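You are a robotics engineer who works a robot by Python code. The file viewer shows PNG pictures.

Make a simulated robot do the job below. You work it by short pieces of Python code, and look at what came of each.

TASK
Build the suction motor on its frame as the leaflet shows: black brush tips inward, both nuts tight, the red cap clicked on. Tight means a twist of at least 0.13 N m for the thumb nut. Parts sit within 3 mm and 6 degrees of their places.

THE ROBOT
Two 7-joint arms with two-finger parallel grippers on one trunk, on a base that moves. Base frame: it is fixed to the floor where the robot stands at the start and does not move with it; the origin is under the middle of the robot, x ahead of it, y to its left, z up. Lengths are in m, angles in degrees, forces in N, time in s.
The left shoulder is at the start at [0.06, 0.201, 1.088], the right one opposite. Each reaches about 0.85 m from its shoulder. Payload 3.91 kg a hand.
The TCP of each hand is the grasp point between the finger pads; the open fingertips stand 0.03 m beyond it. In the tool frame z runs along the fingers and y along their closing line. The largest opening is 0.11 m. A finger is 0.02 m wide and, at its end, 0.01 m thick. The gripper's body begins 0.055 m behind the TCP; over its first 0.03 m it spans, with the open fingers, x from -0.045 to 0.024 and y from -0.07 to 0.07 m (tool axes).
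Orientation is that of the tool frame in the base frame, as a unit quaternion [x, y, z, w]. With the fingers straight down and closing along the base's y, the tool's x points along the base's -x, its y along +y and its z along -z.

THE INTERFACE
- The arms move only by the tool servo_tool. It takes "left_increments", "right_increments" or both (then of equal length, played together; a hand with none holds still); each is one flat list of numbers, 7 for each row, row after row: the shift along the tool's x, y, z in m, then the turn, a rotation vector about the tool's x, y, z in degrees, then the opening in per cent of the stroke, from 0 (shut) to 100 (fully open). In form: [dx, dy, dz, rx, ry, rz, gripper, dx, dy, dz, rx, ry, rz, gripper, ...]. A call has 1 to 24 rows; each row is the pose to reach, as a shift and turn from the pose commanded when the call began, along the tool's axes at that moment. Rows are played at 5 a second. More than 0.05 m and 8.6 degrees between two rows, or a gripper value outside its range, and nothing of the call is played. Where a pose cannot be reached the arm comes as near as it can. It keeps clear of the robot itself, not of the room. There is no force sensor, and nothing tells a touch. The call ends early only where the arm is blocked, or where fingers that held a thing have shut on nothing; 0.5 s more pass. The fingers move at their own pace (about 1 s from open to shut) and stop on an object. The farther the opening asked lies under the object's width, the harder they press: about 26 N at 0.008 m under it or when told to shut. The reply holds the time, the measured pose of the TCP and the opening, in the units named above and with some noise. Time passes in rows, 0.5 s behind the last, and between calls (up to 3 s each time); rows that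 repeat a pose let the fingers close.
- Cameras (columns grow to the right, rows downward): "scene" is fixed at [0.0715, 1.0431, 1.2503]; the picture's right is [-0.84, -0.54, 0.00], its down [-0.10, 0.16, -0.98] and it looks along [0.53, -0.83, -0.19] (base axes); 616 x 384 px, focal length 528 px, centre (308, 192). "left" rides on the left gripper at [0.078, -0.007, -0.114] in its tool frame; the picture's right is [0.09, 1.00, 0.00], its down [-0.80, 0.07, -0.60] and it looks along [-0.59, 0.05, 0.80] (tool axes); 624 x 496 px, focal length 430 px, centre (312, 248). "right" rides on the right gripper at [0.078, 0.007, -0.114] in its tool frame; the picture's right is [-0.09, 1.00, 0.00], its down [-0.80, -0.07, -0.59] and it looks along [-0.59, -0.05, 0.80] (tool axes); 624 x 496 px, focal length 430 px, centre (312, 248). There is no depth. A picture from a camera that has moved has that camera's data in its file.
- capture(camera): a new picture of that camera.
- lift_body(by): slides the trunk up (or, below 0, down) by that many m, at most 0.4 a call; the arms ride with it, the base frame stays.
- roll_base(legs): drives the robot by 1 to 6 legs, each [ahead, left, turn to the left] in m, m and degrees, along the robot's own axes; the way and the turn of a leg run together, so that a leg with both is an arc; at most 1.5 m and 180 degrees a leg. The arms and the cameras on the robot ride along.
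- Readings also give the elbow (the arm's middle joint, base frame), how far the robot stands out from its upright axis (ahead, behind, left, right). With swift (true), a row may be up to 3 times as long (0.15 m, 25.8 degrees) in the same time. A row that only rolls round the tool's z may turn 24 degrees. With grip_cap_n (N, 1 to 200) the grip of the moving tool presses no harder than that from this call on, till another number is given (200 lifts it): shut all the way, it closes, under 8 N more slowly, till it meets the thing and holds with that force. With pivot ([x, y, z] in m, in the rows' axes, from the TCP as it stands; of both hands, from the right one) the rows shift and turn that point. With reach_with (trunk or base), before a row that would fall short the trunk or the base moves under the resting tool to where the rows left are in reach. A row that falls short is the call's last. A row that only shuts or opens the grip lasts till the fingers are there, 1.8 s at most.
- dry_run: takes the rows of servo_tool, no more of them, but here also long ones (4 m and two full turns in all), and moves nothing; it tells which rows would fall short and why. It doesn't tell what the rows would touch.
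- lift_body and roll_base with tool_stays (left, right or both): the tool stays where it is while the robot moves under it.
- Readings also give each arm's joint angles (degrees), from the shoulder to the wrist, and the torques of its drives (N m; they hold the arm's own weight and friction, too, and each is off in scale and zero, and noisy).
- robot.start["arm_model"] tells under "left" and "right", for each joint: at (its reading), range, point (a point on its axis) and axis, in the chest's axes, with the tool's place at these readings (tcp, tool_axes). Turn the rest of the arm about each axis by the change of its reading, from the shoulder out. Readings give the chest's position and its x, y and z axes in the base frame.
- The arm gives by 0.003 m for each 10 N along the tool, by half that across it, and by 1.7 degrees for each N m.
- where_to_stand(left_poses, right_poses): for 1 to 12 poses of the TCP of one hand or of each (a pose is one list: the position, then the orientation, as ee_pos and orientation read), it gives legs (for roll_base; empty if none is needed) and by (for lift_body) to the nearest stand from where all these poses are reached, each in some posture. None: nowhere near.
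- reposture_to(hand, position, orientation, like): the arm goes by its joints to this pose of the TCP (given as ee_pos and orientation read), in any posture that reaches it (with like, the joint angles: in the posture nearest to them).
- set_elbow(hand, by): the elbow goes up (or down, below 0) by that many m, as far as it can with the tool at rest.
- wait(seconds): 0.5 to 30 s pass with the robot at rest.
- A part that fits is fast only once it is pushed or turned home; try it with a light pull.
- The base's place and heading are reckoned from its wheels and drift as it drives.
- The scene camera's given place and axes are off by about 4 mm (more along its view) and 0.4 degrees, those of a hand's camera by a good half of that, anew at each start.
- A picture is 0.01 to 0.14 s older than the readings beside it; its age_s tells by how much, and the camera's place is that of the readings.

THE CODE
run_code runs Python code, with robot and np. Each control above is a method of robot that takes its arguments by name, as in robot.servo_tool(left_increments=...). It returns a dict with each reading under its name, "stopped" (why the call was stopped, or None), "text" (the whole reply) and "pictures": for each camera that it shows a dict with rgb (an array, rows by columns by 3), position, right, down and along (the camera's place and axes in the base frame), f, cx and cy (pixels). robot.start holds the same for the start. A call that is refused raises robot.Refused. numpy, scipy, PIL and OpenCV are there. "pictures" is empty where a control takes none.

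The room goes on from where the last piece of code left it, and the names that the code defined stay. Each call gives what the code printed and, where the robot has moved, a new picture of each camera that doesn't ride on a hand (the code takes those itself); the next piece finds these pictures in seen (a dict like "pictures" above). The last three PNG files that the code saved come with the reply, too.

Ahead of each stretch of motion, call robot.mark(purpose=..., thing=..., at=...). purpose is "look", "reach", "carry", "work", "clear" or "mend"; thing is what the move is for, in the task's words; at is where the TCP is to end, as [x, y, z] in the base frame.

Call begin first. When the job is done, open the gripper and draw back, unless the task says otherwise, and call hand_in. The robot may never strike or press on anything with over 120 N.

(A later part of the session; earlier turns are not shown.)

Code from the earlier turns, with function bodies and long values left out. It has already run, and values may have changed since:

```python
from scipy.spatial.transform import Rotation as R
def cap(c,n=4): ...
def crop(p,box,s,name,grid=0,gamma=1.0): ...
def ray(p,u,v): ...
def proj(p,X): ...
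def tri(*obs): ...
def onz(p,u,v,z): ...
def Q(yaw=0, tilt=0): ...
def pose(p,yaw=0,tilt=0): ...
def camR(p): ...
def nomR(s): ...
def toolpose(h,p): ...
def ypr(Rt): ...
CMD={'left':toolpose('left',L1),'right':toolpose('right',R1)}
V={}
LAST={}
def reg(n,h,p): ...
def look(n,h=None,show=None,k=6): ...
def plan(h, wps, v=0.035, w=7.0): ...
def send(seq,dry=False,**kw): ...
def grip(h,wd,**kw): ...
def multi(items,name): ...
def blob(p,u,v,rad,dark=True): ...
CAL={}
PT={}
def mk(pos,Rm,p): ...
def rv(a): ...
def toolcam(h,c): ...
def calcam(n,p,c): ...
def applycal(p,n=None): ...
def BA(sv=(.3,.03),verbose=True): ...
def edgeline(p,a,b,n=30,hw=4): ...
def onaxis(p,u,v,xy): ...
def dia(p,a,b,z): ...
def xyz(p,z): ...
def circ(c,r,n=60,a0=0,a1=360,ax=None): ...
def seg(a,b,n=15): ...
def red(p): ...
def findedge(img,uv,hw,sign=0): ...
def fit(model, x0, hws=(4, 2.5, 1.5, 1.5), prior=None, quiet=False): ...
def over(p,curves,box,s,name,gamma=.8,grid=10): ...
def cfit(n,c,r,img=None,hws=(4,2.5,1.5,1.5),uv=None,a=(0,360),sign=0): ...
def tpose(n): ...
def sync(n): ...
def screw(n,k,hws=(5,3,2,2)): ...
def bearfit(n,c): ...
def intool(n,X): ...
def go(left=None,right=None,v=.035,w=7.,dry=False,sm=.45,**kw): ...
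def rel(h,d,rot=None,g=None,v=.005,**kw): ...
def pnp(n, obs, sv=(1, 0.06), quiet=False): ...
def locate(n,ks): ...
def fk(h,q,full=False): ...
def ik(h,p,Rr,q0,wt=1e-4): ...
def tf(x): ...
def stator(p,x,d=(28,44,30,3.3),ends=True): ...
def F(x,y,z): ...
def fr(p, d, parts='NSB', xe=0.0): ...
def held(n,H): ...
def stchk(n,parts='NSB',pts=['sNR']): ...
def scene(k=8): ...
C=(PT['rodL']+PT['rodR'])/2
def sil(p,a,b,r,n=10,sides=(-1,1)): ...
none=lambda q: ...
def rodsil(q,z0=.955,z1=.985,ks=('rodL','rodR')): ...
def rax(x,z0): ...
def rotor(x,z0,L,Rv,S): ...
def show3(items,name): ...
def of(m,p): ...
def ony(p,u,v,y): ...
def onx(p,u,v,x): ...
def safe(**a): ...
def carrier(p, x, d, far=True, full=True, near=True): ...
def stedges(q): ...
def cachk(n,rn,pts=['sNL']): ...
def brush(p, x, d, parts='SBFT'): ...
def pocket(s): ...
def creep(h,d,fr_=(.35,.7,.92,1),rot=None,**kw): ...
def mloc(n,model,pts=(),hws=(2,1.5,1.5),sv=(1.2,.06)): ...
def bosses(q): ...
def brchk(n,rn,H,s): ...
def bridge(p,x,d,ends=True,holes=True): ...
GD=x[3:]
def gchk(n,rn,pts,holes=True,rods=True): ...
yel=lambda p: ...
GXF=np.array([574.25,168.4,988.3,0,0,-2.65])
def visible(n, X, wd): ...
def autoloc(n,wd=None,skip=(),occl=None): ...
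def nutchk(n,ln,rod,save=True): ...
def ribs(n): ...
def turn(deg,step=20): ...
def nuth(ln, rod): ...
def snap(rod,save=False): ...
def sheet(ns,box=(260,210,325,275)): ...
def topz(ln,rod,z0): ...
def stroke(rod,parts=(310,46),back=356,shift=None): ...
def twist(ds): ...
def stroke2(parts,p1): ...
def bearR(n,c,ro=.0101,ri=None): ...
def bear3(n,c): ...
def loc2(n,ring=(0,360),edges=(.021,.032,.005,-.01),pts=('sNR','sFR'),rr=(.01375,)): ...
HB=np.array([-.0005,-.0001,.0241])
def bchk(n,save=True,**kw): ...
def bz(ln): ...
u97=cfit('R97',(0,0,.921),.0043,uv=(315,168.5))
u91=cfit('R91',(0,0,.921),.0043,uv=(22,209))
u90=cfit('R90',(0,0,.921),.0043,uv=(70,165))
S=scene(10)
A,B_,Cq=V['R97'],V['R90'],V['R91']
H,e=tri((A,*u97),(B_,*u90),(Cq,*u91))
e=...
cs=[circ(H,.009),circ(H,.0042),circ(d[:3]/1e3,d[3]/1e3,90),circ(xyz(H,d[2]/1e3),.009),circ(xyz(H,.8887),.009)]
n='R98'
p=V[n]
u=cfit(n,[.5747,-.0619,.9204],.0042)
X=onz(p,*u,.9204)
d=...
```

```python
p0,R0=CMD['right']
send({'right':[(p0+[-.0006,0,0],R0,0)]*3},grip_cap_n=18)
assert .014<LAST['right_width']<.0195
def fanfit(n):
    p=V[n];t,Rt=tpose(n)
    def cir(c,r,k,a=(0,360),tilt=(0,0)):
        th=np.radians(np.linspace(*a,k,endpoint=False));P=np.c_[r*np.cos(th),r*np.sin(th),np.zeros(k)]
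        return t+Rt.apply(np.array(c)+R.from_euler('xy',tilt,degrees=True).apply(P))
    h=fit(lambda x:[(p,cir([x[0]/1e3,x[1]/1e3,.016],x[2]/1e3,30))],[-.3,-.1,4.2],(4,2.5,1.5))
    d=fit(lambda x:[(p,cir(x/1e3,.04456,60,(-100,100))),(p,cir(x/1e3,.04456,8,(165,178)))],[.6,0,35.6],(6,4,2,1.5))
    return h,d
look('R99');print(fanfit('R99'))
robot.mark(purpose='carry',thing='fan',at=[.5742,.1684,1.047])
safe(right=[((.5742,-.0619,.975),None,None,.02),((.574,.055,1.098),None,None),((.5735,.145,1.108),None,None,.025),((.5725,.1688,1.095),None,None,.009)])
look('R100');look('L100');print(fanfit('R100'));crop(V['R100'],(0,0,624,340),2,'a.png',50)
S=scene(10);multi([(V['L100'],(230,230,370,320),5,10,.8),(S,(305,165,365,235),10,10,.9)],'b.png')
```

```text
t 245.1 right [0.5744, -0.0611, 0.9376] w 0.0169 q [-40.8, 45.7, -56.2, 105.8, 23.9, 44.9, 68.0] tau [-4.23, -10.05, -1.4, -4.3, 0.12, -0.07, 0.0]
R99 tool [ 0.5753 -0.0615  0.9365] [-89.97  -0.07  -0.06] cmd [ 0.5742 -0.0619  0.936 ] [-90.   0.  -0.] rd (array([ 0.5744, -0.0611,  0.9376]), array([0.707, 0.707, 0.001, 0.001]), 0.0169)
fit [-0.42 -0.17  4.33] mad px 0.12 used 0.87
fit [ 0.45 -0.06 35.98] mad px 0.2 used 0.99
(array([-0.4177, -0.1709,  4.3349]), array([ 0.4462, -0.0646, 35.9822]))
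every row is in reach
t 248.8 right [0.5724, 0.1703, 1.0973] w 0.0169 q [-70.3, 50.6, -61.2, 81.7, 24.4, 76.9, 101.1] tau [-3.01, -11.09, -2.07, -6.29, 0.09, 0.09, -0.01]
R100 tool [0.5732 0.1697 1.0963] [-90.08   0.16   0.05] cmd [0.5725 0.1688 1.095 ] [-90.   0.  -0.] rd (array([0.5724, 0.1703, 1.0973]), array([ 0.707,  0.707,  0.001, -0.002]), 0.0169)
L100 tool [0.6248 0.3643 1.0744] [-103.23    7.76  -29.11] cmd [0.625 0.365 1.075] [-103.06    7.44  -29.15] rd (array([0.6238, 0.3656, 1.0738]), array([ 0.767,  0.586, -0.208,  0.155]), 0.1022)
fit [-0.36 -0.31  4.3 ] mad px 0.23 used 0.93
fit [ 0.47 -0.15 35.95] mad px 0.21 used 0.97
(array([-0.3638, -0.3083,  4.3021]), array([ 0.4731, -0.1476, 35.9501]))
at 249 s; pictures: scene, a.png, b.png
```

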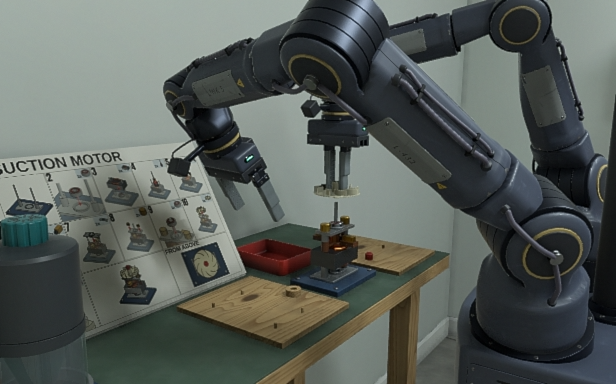

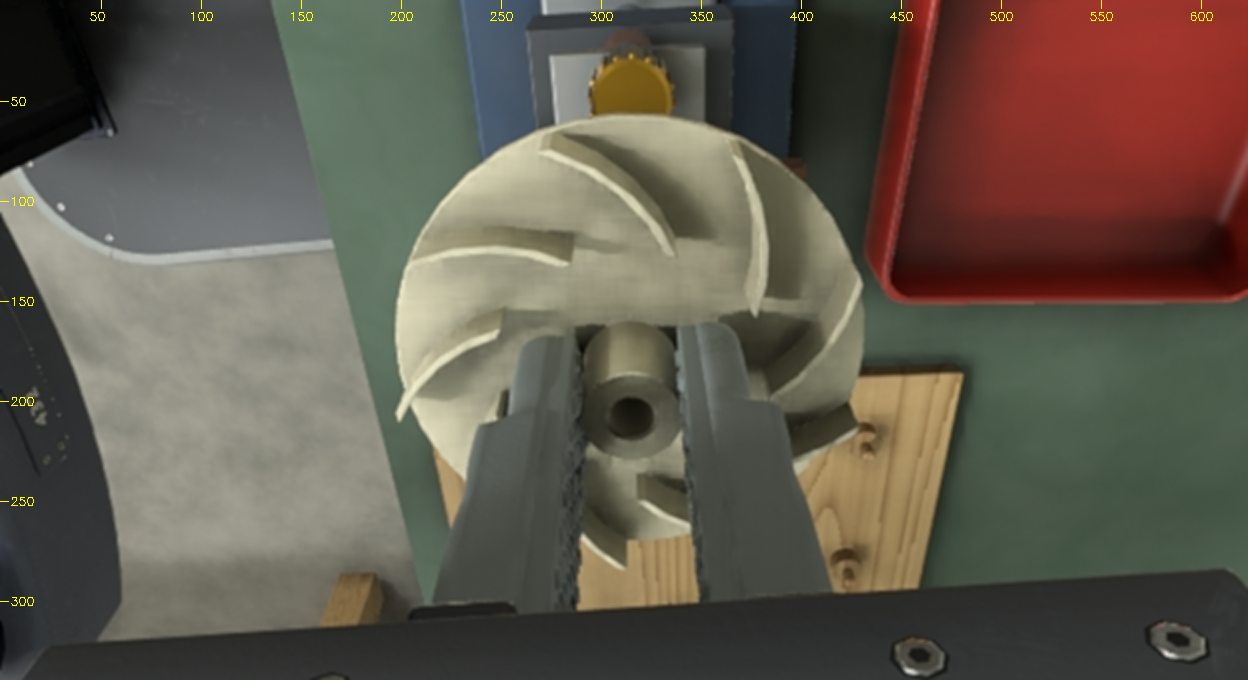

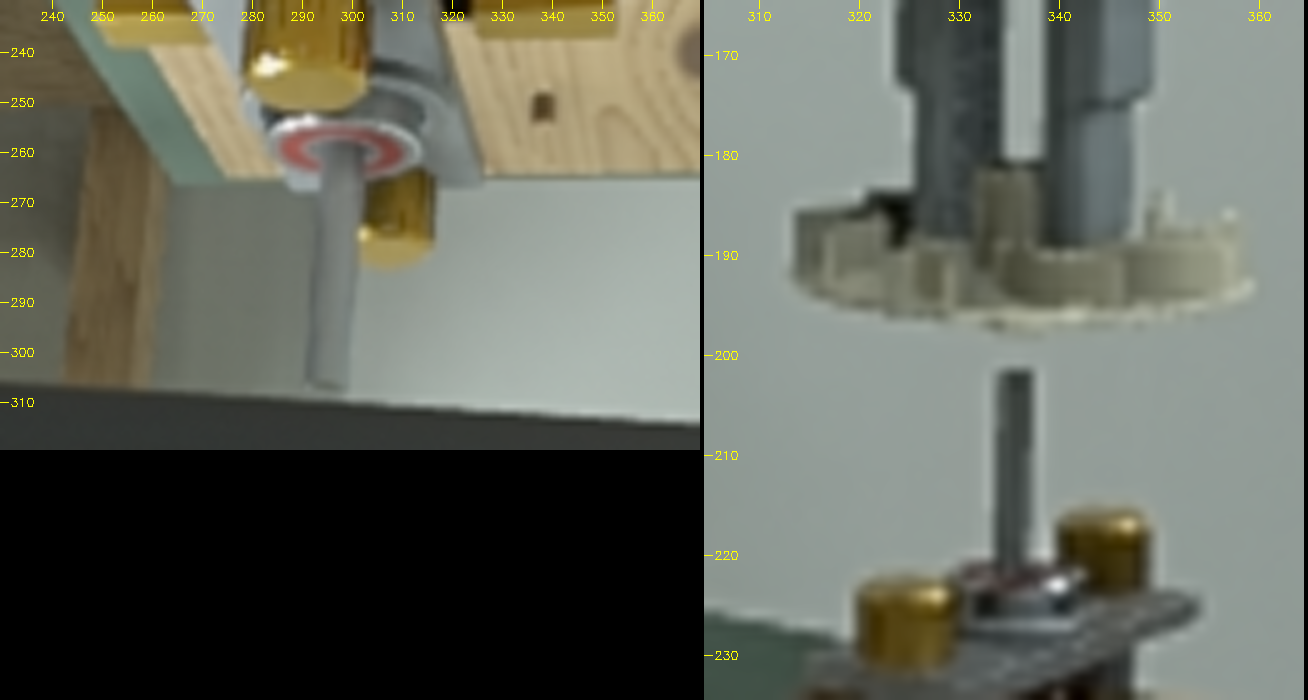

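```python
def loc3(n,zfix=None):
    p=V[n];CAL.pop(n,None);applycal(p)
    T=tf(GXF);a,b=GD[:2]/1e3;up=np.array([0,0,.001])
    cs=[T(seg([t*a,.03,0],[t*a,.043,0],12))+up for t in(-1,1)]+[T(seg([t*.009,b,0],[t*.017,b,0],10))+up for t in(-1,1)]
    mloc(n,lambda q:[(q,c) for c in cs],[]);x0=CAL[n].copy()
    dz=0 if zfix is None else (zfix-p['tp'][0][2])*1e3
    def m(x):
        c=dict(CAL);c[n]=np.r_[x,dz,0,0,0];q=dict(p);q.update(calcam(n,p,c));return [(q,c_) for c_ in cs]
    x=fit(m,x0[:2],(2,1.5,1.5));CAL[n]=np.r_[x,dz,0,0,0];applycal(p,n);print(n,'tcp',tpose(n)[0]);return cs
for n,z in(('R94',1.0772),('R95',1.0620),('R96',1.0241)):
    loc3(n,z);print('  bearing top',held(n,HB))
p=V['R95'];print('shaft top',fit(lambda x:[(p,circ([x[0]/1e3,x[1]/1e3,1.0394],x[2]/1e3,30))],[*(onz(p,316.5,201,1.0394)[:2]*1e3),2.9],(1.5,1.5,1)))
cs=loc3('R100');HF=np.array([.0001,-.0002,.0477]);print('hub bottom',held('R100',HF))
def shaftpos(ln,S):
    mloc(ln,none,['sNL','sFL','sFR']);q=V[ln]
    a=fit(lambda x:sil(q,[x[0]/1e3,C[1],1.008],[x[1]/1e3,C[1],1.036],x[2]/1e3,20),[574.5,574.5,4],(2,1.5,1.5))
    b=fit(lambda x:sil(S,[.5744,x[0]/1e3,1.015],[.5744,x[0]/1e3,1.036],x[1]/1e3,20),[168.3,4],(1.5,1.5,1))
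    return fit(lambda x:sil(q,[x[0]/1e3,x[1]/1e3,1.022],[x[0]/1e3,x[1]/1e3,1.036],x[2]/1e3,20)+sil(S,[x[0]/1e3,x[1]/1e3,1.022],[x[0]/1e3,x[1]/1e3,1.036],x[3]/1e3,20),[574.4,168.4,3.8,3.5],(1.5,1.5,1))
sp=shaftpos('L100',S)
dc=held('R100',[.0001,-.0002,.036])
cc=[circ(dc,.045,90),circ(held('R100',HF),.009,20),circ(held('R100',[0,-.0002,.016]),.009,20),circ([sp[0]/1e3,sp[1]/1e3,1.0394],.003,12)]
show3([(V['R100'],cs+[circ(xyz(PT['rodL'],1.0035),.008,30)],(260,0,370,70),6),(S,cc,(305,170,365,215),12)],'a.png')
```

```text
fit [-0.19 -0.08 -0.21 -0.   -0.   -0.01] mad px 0.1 used 0.9
R94 [ 0.3 -1.6 -0.7] [0.5741 0.1695 1.0762] [-90.08   0.18   0.23] cmd [0.5725 0.1688 1.095 ]
fit [ 0.34 -1.4 ] mad px 0.2 used 0.89
R94 tcp [0.5741 0.1697 1.0772]
  bearing top [0.5739 0.1693 1.0531]
fit [-0.04 -0.01 -0.36 -0.   -0.   -0.  ] mad px 0.09 used 0.98
R95 [-0.  -0.5  0.1] [0.5737 0.1689 1.0618] [-90.03   0.11   0.08] cmd [0.5725 0.1688 1.095 ]
fit [-0.03 -0.48] mad px 0.1 used 0.98
R95 tcp [0.5737 0.1689 1.062 ]
  bearing top [0.5736 0.1684 1.0379]
fit [-0.23 -0.13 -0.54 -0.   -0.   -0.02] mad px 0.18 used 1.0
R96 [-0.7  0.9  1. ] [0.5741 0.1688 1.0238] [-90.05   0.09   0.02] cmd [0.5725 0.1688 1.095 ]
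fit [-0.71  0.94] mad px 0.2 used 1.0
R96 tcp [0.5742 0.1689 1.0241]
  bearing top [0.574  0.1684 1.    ]
fit [573.92 167.99   2.69] mad px 0.09 used 1.0
shaft top [573.9202 167.9889   2.694 ]
fit [ 0.13  0.19  0.35  0.   -0.   -0.01] mad px 0.1 used 0.9
R100 [ 0.1 -0.3 -0.6] [0.5733 0.1694 1.0956] [-90.09   0.16   0.05] cmd [0.5725 0.1688 1.095 ]
fit [ 0.14 -0.19] mad px 0.1 used 0.91
R100 tcp [0.5733 0.1695 1.0963]
hub bottom [0.573  0.1697 1.0486]
fit [ 0.19  0.44  0.23  0.01  0.01 -0.  ] mad px 0.2 used 1.0
L100 [ 0.7  0.4 -0.8] [0.6255 0.3648 1.0737] [-103.23    7.77  -29.1 ] cmd [0.625 0.365 1.075]
fit [574.58 573.63   3.55] mad px 0.2 used 0.85
fit [167.31   3.59] mad px 0.0 used 1.0
fit [573.81 168.34   3.56   3.59] mad px 0.01 used 1.0
at 249 s; pictures: a.png
```

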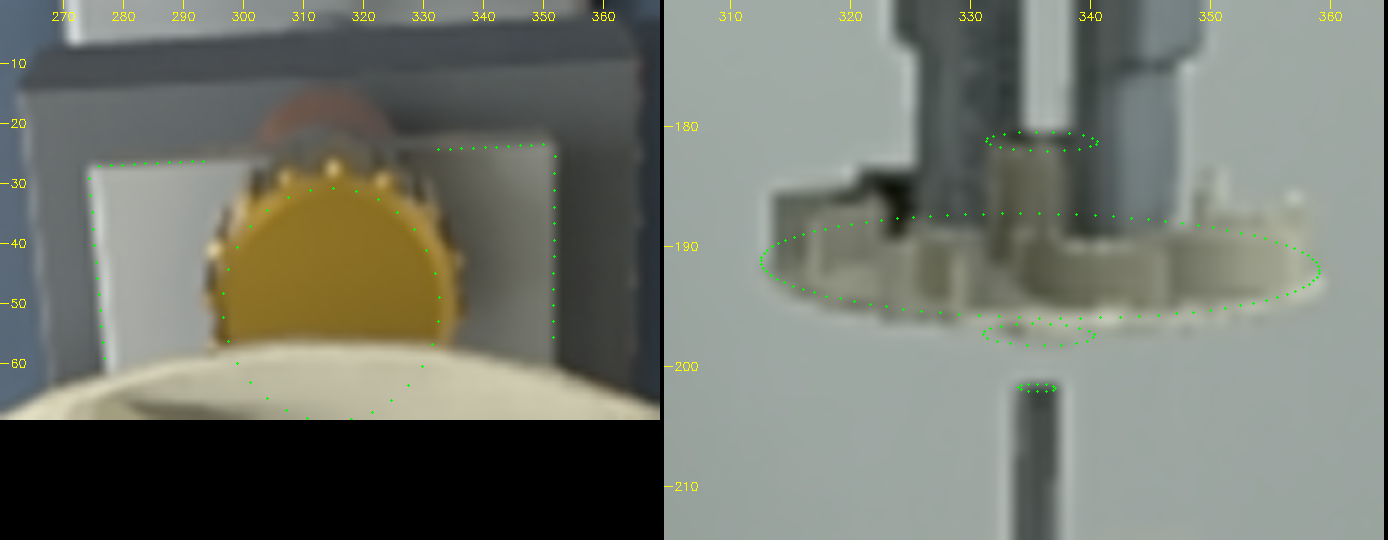

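```python
p0,R0=CMD['right']
send({'right':[(p0+np.array(d),R0,0) for d in[(.0005,-.001,-.003),(.0007,-.0014,-.0055),(.0007,-.0014,-.007)]]})
def fchk(n,zf=None):
    global S
    look(n);ln='L'+n[1:];look(ln);S=scene(8);print(fanfit(n));cs=loc3(n,zf);print('hub bottom',held(n,HF))
    mloc(ln,none,['sNL','sFL','sFR'])
    cc=[circ(held(n,[.0001,-.0002,.036]),.045,90),circ(held(n,HF),.009,20),circ(held(n,[0,-.0002,.016]),.009,20),circ([sp[0]/1e3,sp[1]/1e3,1.0394],.003,12)]
    over(V[n],cs,(180,0,450,290),3,'a.png');show3([(V[ln],cc,(225,220,365,320),6),(S,cc,(305,175,365,235),10)],'b.png')
fchk('R101')
```

```text
t 249.8 right [0.5739, 0.1678, 1.0883] w 0.0169 q [-69.7, 50.9, -60.9, 82.6, 24.7, 75.6, 100.4] tau [-3.55, -11.3, -2.15, -6.34, 0.12, -0.07, 0.05]
R101 tool [0.5751 0.1677 1.0879] [-90.15   0.12   0.1 ] cmd [0.5732 0.1674 1.088 ] [-90.   0.  -0.] rd (array([0.5739, 0.1678, 1.0883]), array([ 0.707,  0.707,  0.001, -0.002]), 0.0169)
L101 tool [0.6248 0.3643 1.0743] [-103.23    7.76  -29.11] cmd [0.625 0.365 1.075] [-103.06    7.44  -29.15] rd (array([0.6238, 0.3655, 1.0737]), array([ 0.767,  0.586, -0.208,  0.155]), 0.1022)
fit [-0.36 -0.32  4.31] mad px 0.22 used 0.93
fit [ 0.5  -0.13 35.94] mad px 0.19 used 0.97
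(array([-0.3636, -0.3191,  4.3051]), array([ 0.5013, -0.125 , 35.9356]))
fit [ 0.01  0.02  0.18  0.   -0.   -0.01] mad px 0.1 used 0.86
R101 [ 0.  -1.  -0.8] [0.5751 0.1667 1.0871] [-90.15   0.12   0.1 ] cmd [0.5732 0.1674 1.088 ]
fit [ 0.05 -0.86] mad px 0.1 used 0.84
R101 tcp [0.5751 0.1669 1.0879]
hub bottom [0.5748 0.167  1.0402]
fit [-0.15  0.09 -0.05  0.01  0.02 -0.01] mad px 0.11 used 1.0
L101 [ 0.8  0.6 -0.6] [0.6256 0.3649 1.0738] [-103.23    7.78  -29.1 ] cmd [0.625 0.365 1.075]
at 250 s; pictures: scene, a.png, b.png
```

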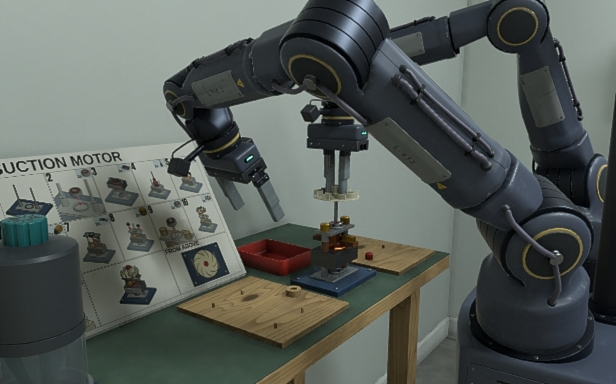

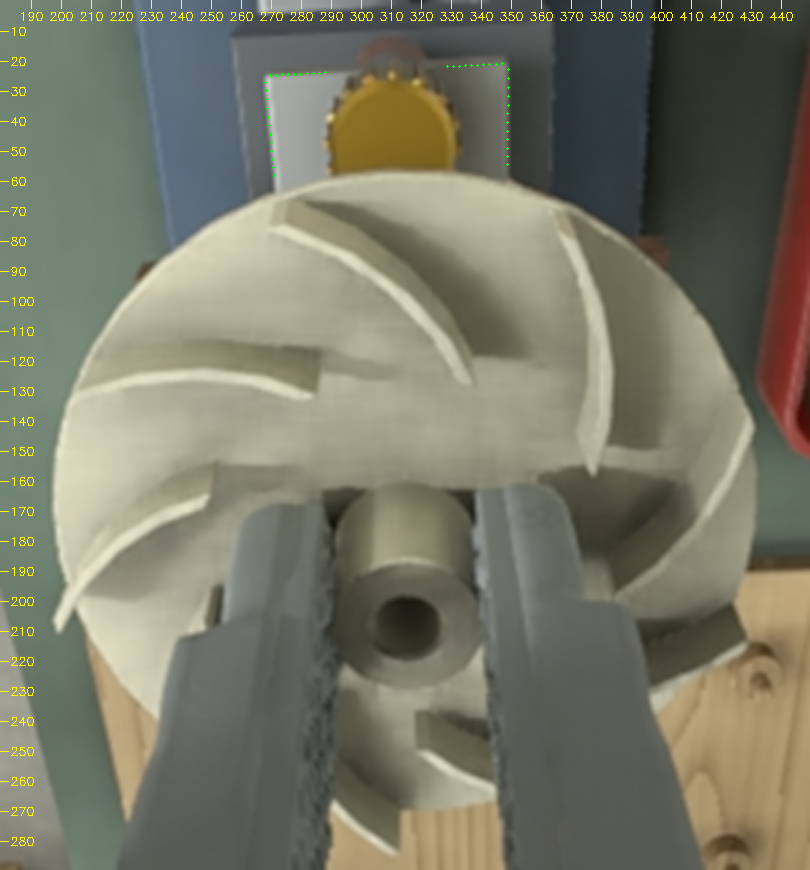

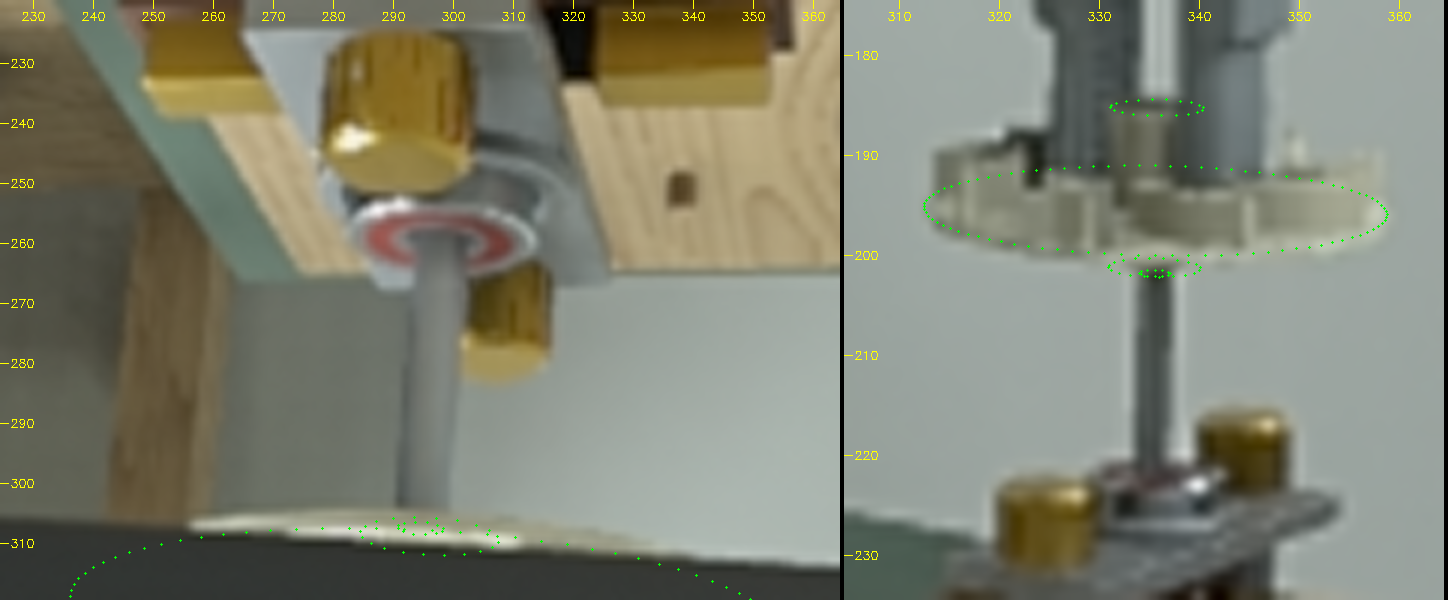

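```python
p0,R0=CMD['right']
send({'right':[(p0+np.array(d),R0,0) for d in[(-.0009,.001,0),(-.0009,.001,-.0012),(-.0009,.001,-.003),(-.0009,.001,-.0055),(-.0008,.001,-.0075)]]})
fchk('R102')
```

```text
t 251.1 right [0.5719, 0.1674, 1.0815] w 0.0169 q [-69.9, 51.2, -60.5, 83.6, 24.9, 74.4, 100.4] tau [-3.69, -11.58, -2.28, -5.6, 0.09, -0.09, 0.01]
R102 tool [0.5722 0.1683 1.0811] [-90.21   0.14  -0.01] cmd [0.5724 0.1684 1.0805] [-90.   0.  -0.] rd (array([0.5719, 0.1674, 1.0815]), array([ 0.707,  0.707,  0.001, -0.001]), 0.0169)
L102 tool [0.6249 0.3643 1.0743] [-103.23    7.76  -29.11] cmd [0.625 0.365 1.075] [-103.06    7.44  -29.15] rd (array([0.6238, 0.3656, 1.0737]), array([ 0.767,  0.586, -0.208,  0.155]), 0.1022)
fit [-0.36 -0.32  4.3 ] mad px 0.23 used 0.93
fit [ 0.48 -0.14 35.95] mad px 0.21 used 0.97
(array([-0.3629, -0.323 ,  4.302 ]), array([ 0.4836, -0.1399, 35.9473]))
fit [-0.21 -0.5  -2.72 -0.    0.   -0.  ] mad px 0.09 used 0.92
R102 [ 0.8  0.  -0.7] [0.573  0.1683 1.0804] [-90.21   0.14  -0.01] cmd [0.5724 0.1684 1.0805]
fit [0.8  0.11] mad px 0.15 used 0.91
R102 tcp [0.573  0.1684 1.0811]
hub bottom [0.5727 0.1685 1.0334]
fit [ 0.16  0.47  0.23  0.01  0.01 -0.  ] mad px 0.15 used 1.0
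L102 [ 0.7  0.5 -0.8] [0.6255 0.3648 1.0736] [-103.22    7.77  -29.1 ] cmd [0.625 0.365 1.075]
at 251 s; pictures: scene, a.png, b.png
```

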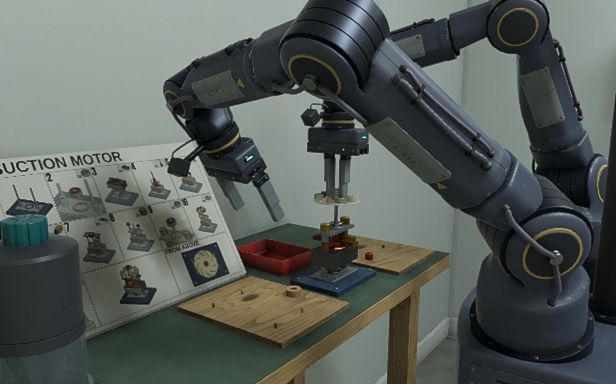

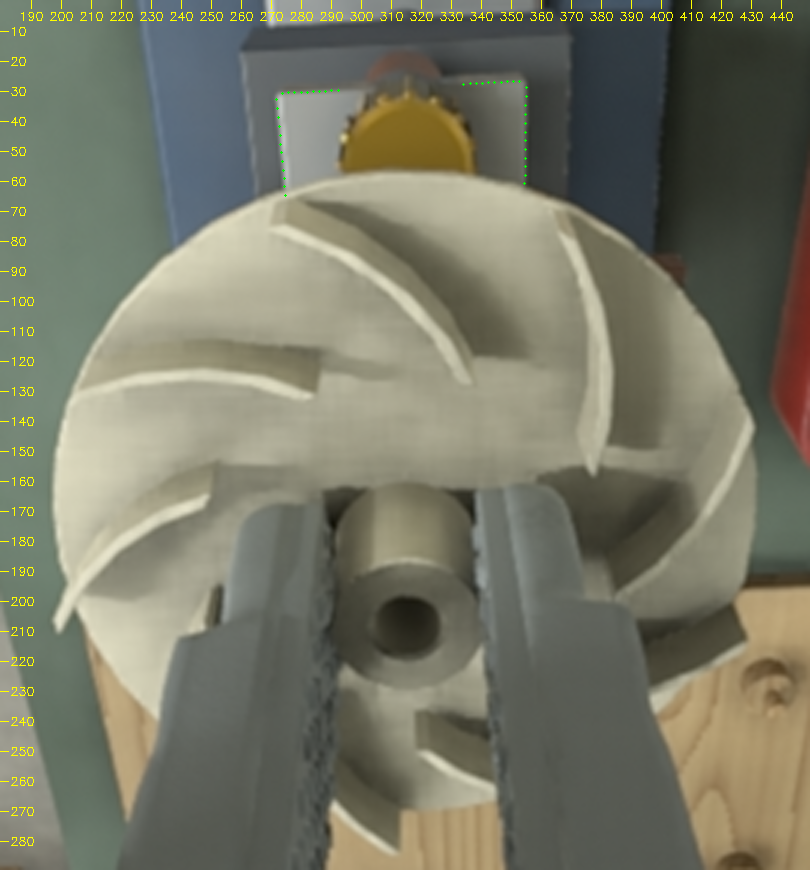

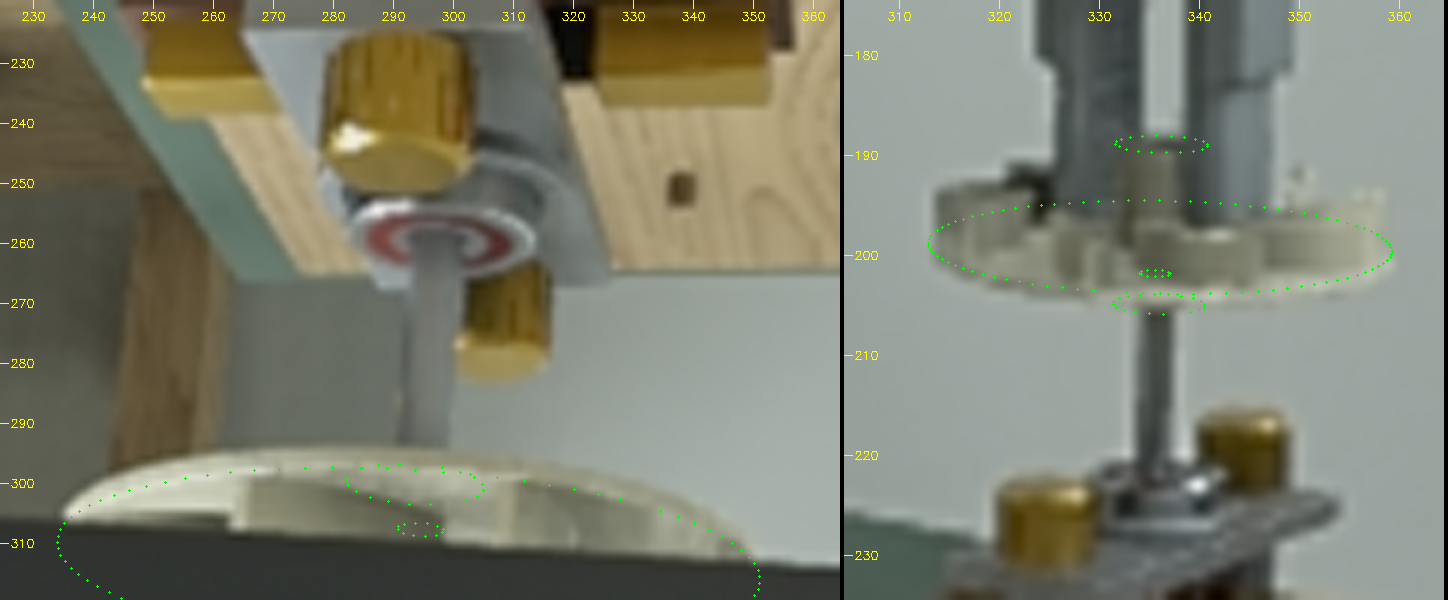

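```python
p0,R0=CMD['right']
send({'right':[(p0+np.array([.0007*min(1,d/.01),.0001,-d]),R0,0) for d in(.004,.011,.018,.025,.030,.033,.0345,.035)]})
fchk('R103')
```

```text
t 252.8 right [0.5723, 0.1685, 1.047] w 0.0169 q [-68.5, 53.4, -58.6, 86.7, 26.5, 69.3, 99.2] tau [-3.93, -12.5, -2.47, -5.39, 0.06, -0.09, -0.03]
R103 tool [0.5731 0.1697 1.0476] [-90.17   0.18  -0.01] cmd [0.5731 0.1685 1.0455] [-90.   0.  -0.] rd (array([0.5723, 0.1685, 1.047 ]), array([ 0.708,  0.706,  0.   , -0.001]), 0.0169)
L103 tool [0.6248 0.3643 1.0743] [-103.22    7.76  -29.11] cmd [0.625 0.365 1.075] [-103.06    7.44  -29.15] rd (array([0.6238, 0.3656, 1.0737]), array([ 0.767,  0.586, -0.208,  0.155]), 0.1022)
fit [-0.24  0.15  4.28] mad px 0.27 used 0.73
fit [ 0.5  -0.11 35.94] mad px 0.2 used 0.97
(array([-0.2435,  0.1526,  4.2818]), array([ 0.4955, -0.1085, 35.944 ]))
fit [-0.01  0.05 -0.03  0.   -0.   -0.  ] mad px 0.13 used 0.84
R103 [ 1.5 -0.9 -1. ] [0.5746 0.1688 1.0466] [-90.18   0.18  -0.01] cmd [0.5731 0.1685 1.0455]
fit [ 1.54 -0.74] mad px 0.19 used 0.77
R103 tcp [0.5746 0.169  1.0476]
hub bottom [0.5743 0.1691 0.9999]
fit [-0.15 -0.67 -0.43  0.01  0.02 -0.  ] mad px 0.11 used 1.0
L103 [ 0.8  0.8 -0.4] [0.6256 0.3652 1.0739] [-103.22    7.78  -29.1 ] cmd [0.625 0.365 1.075]
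at 253 s; pictures: scene, a.png, b.png
```

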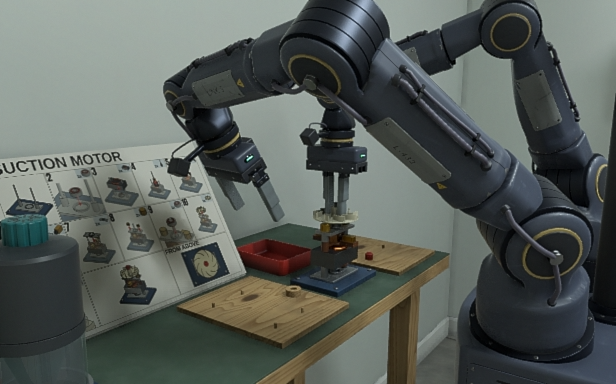

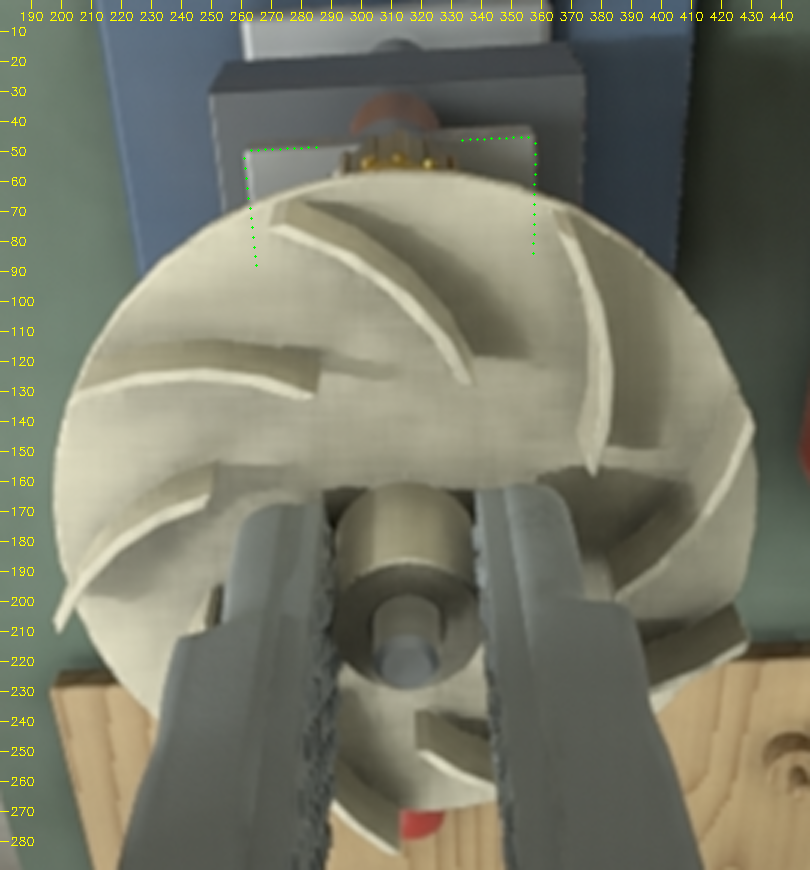

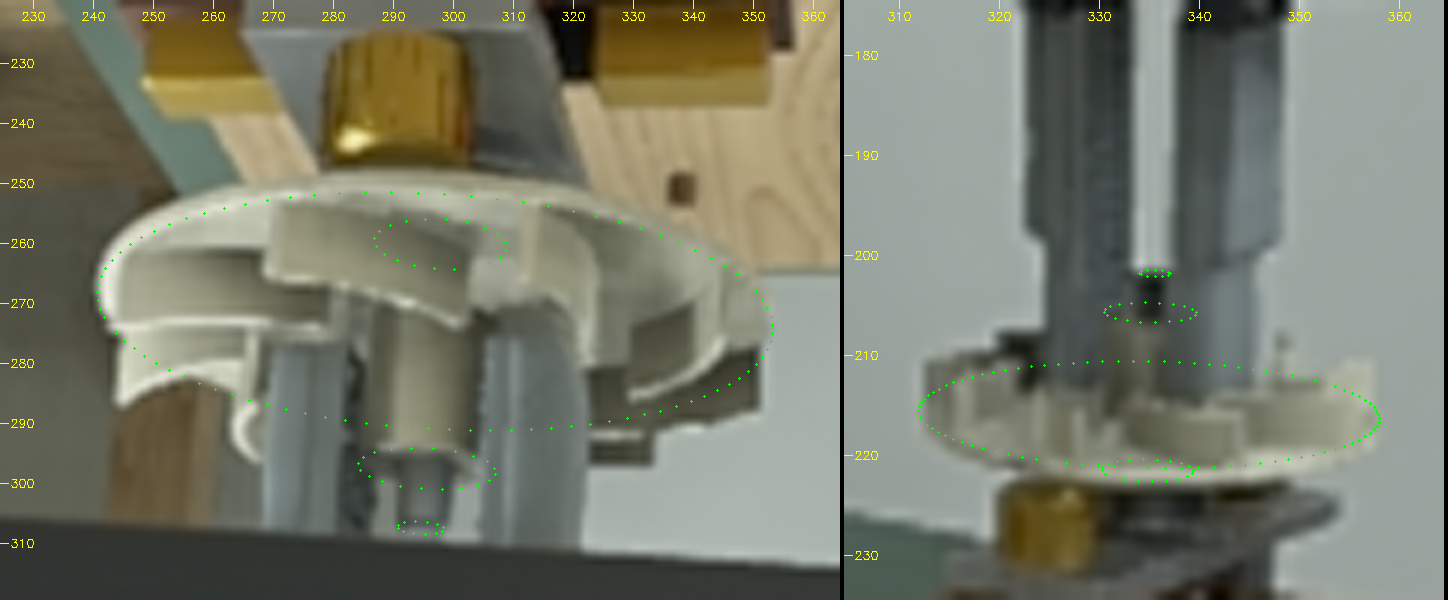

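```python
creep('right',(-.0002,-.0001,-.003),(.5,.85,1))
fchk('R104')
multi([(V[k],(280,280,315,315),12,5,.7) for k in('L103','L104')]+[(V[k],(290,180,340,240),7,10,.7) for k in('R103','R104')],'a.png')
```

```text
t 253.5 right [0.5723, 0.1686, 1.0469] w 0.0169 q [-68.4, 53.3, -58.5, 86.8, 26.6, 69.1, 99.1] tau [-2.05, -9.8, -2.07, -3.84, -0.25, 0.04, 0.0]
R104 tool [0.5736 0.1684 1.0467] [-90.11  -0.04   0.14] cmd [0.5729 0.1684 1.0425] [-90.   0.  -0.] rd (array([0.5723, 0.1686, 1.0469]), array([ 0.708,  0.707,  0.001, -0.002]), 0.0169)
L104 tool [0.6244 0.3658 1.0741] [-103.08    7.72  -29.15] cmd [0.625 0.365 1.075] [-103.06    7.44  -29.15] rd (array([0.6239, 0.3647, 1.074 ]), array([ 0.767,  0.586, -0.207,  0.156]), 0.1022)
fit [ 0.1  -0.    3.99] mad px 0.13 used 0.83
fit [ 0.47 -0.12 35.95] mad px 0.2 used 0.97
(array([ 0.095 , -0.0027,  3.9922]), array([ 0.4695, -0.1151, 35.9517]))
fit [ 0.14  0.26  0.74  0.   -0.   -0.  ] mad px 0.1 used 0.84
R104 [ 0.6  0.3 -0.8] [0.5743 0.1687 1.0459] [-90.12  -0.04   0.14] cmd [0.5729 0.1684 1.0425]
fit [0.68 0.41] mad px 0.11 used 0.8
R104 tcp [0.5743 0.1688 1.0467]
hub bottom [0.5741 0.169  0.999 ]
fit [-0.04 -0.43 -0.33  0.01  0.01 -0.11] mad px 0.19 used 1.0
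L104 [ 1.  -0.4 -0.3] [0.6254 0.3654 1.0738] [-103.17    7.78  -29.13] cmd [0.625 0.365 1.075]
at 254 s; pictures: scene, b.png, a.png
```

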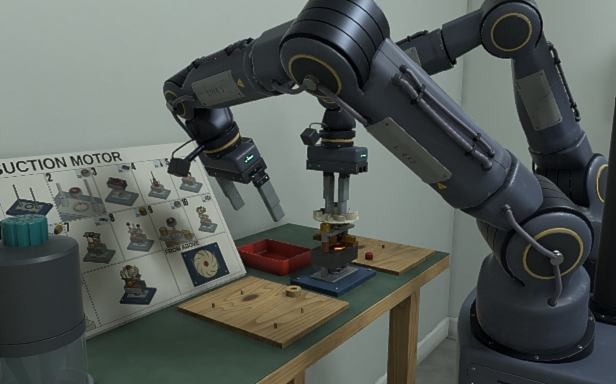

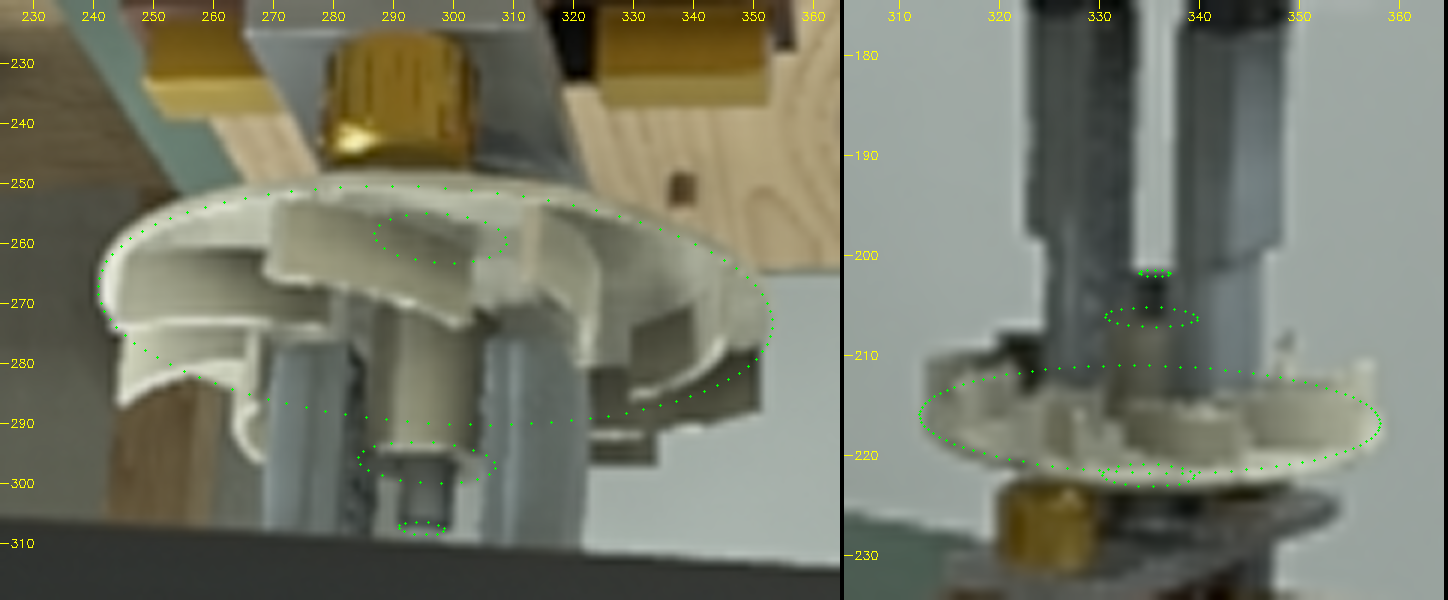

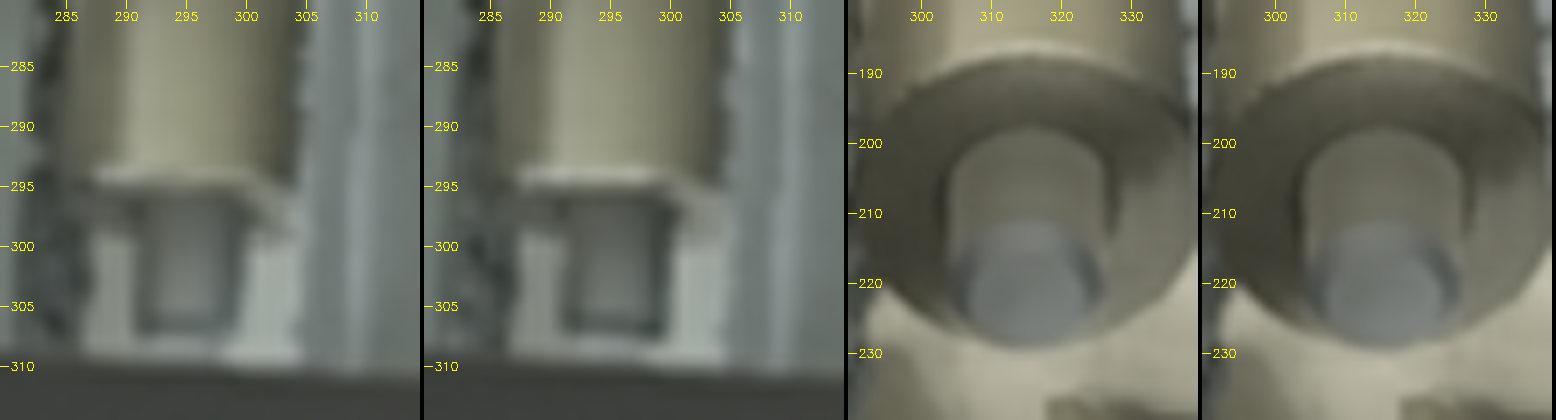

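```python
t,Rt=tpose('R104')
def box(x0,x1,y0,y1,z0,z1,t=t,Rt=Rt):
    out=[]
    for z in(z0,z1):
        c=[(x0,y0,z),(x1,y0,z),(x1,y1,z),(x0,y1,z)]
        for i in range(4): out.append(t+Rt.apply(seg(c[i],c[(i+1)%4],20)))
    return out
over(S,box(-.045,.024,-.07,.07,-.055,-.085)+[t+Rt.apply([[.078,.007,-.114]])],(285,95,395,270),6,'a.png',.6)
crop(S,(355,243,385,267),24,'b.png',5,.8)
print(onz(S,368.5,258.8,.8887))
```

```text
[0.5653 0.0332 0.8887]
at 254 s; pictures: a.png, b.png
```

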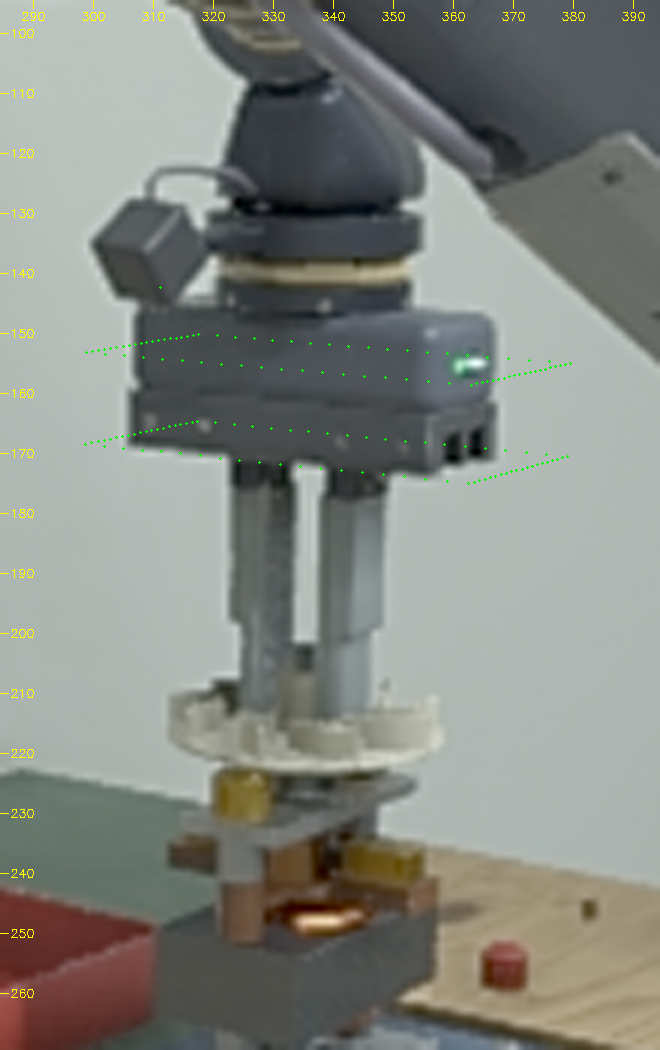

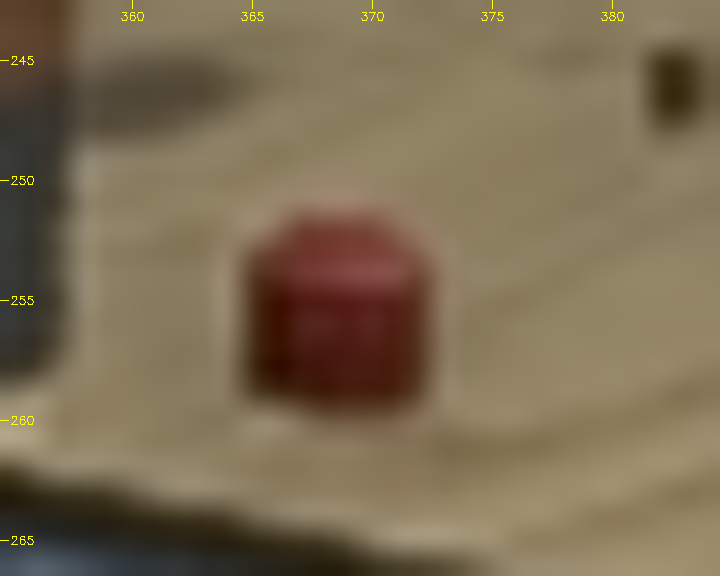

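```python
robot.mark(purpose='clear',thing='fan',at=[.5729,.1684,1.08])
p0,R0=CMD['right'];g=.0255/.11*100
r=send({'right':[(p0+[0,0,.002],R0,g),(p0+[0,0,.003],R0,g)]})
assert not r['stopped'] and LAST['right_width']>.023
robot.mark(purpose='reach',thing='red cap',at=[.5645,.034,.921])
safe(right=[((.5729,.167,1.085),None,.0255,.02),((.569,.09,1.088),Q(-70,0),.03),((.5645,.034,1.04),Q(-45,0),.032),((.5645,.034,.952),Q(-45,0),.032,.025)])
look('R105',show='a.png');look('L105');S=scene(10)
multi([(V['L105'],(225,215,365,320),6,10,.7),(S,(305,185,400,270),8,10,.8)],'b.png')
```

```text
t 254.5 right [0.5723, 0.1682, 1.0472] w 0.0248 q [-68.5, 53.3, -58.5, 86.8, 26.5, 69.2, 99.2] tau [-3.45, -12.03, -2.46, -5.56, 0.06, 0.0, 0.01]
every row is in reach
t 258.0 right [0.5612, 0.0351, 0.9529] w 0.0323 q [-49.1, 44.2, -46.9, 105.7, 15.4, 45.8, 44.4] tau [-3.54, -10.76, -1.19, -4.86, -0.02, 0.08, -0.01]
R105 tool [0.5636 0.0353 0.9527] [-45.26   0.31   0.12] cmd [0.5645 0.034  0.952 ] [-45.   0.  -0.] rd (array([0.5612, 0.0351, 0.9529]), array([ 0.385,  0.923,  0.001, -0.002]), 0.0323)
L105 tool [0.6246 0.3656 1.0742] [-103.08    7.73  -29.13] cmd [0.625 0.365 1.075] [-103.06    7.44  -29.15] rd (array([0.6241, 0.3644, 1.0742]), array([ 0.767,  0.586, -0.208,  0.155]), 0.1022)
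at 258 s; pictures: scene, a.png, b.png
```

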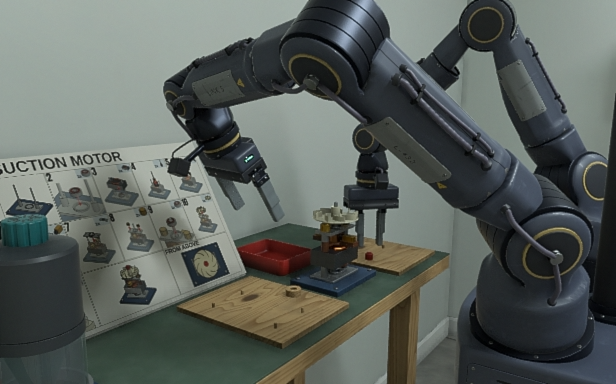

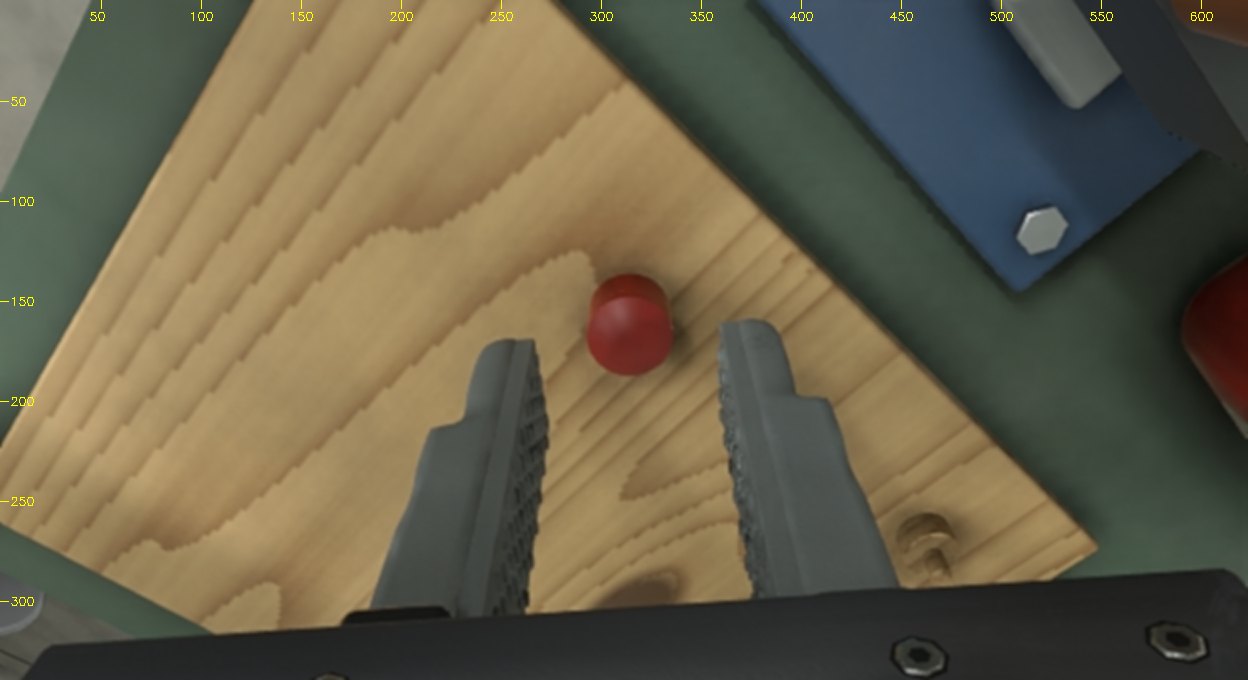

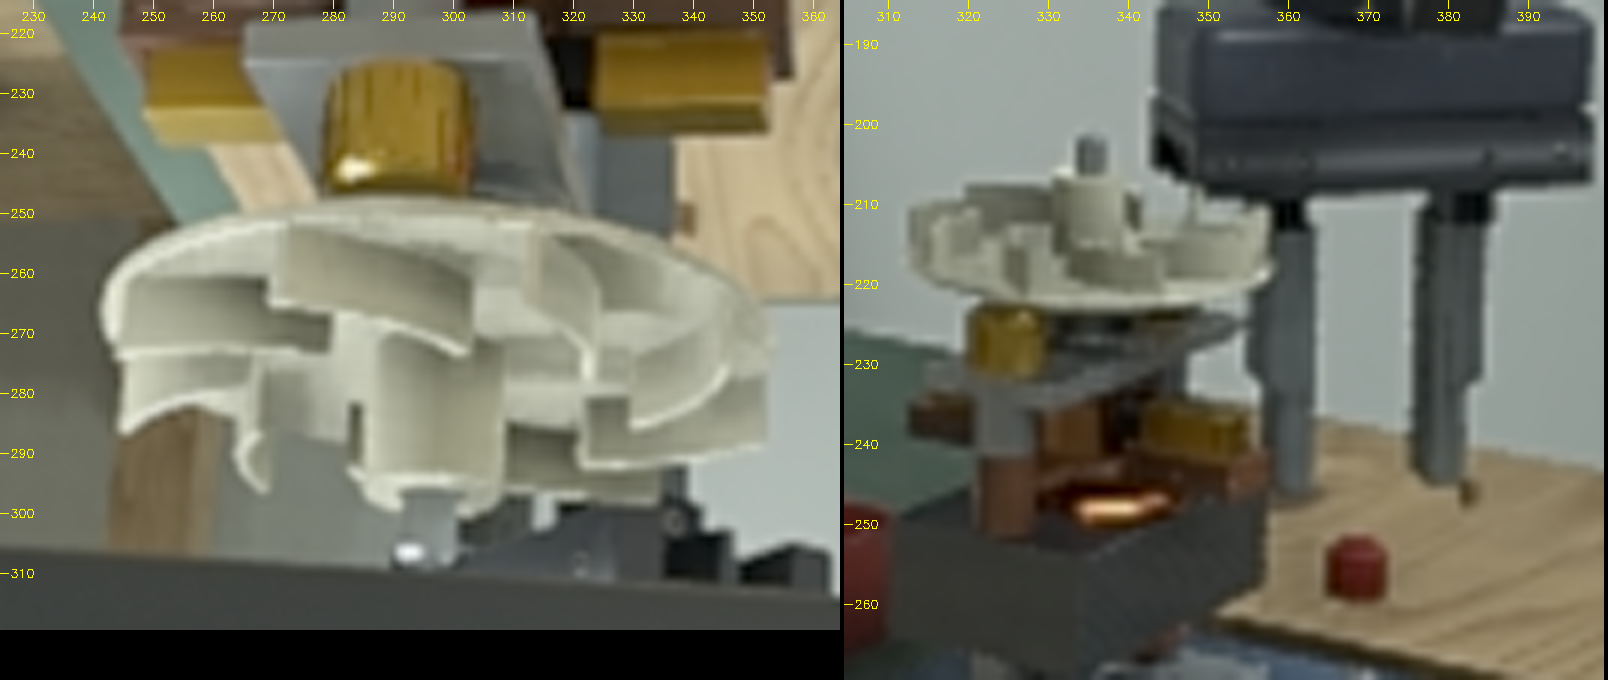

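```python
def tcir(n,c,r,k,a=(0,360)):
    t,Rt=tpose(n);th=np.radians(np.linspace(*a,k,endpoint=(a!=(0,360))));return t+Rt.apply(np.array(c)+np.c_[r*np.cos(th),r*np.sin(th),np.zeros(k)])
n='R105';p=V[n];zb=tpose(n)[0][2]-.8887;im=red(p)
def capm(n,x,zb):
    p=V[n];im=red(p);t,Rt=tpose(n);c0=[x[0]/1e3,x[1]/1e3,zb];c1=[x[0]/1e3,x[1]/1e3,zb-x[3]/1e3]
    return [(p,tcir(n,c0,x[2]/1e3,24,(-80,80)),im),(p,tcir(n,c1,x[2]/1e3,24,(-70,70)),p['rgb'])]+[(p,k[1],im) for k in sil(p,t+Rt.apply(c0),t+Rt.apply(c1),x[2]/1e3,6)]
x=fit(lambda x:capm(n,x,zb),[0,0,9,12],(5,3,2,1.5));print(held(n,[x[0]/1e3,x[1]/1e3,zb]))
cs=[k[1] for k in capm(n,x,zb)]+[tcir(n,[x[0]/1e3,x[1]/1e3,zb-x[3]/1e3],x[2]/1e3,30)]
show3([(p,cs,(280,125,350,200),10),(S,cs+[held(n,[x[0]/1e3,x[1]/1e3,zb-.016])],(355,243,385,267),24)],'a.png')
```

```text
fit [-2.33 -0.35  8.96 11.91] mad px 0.1 used 0.98
[0.5647 0.0335 0.8887]
at 258 s; pictures: a.png
```

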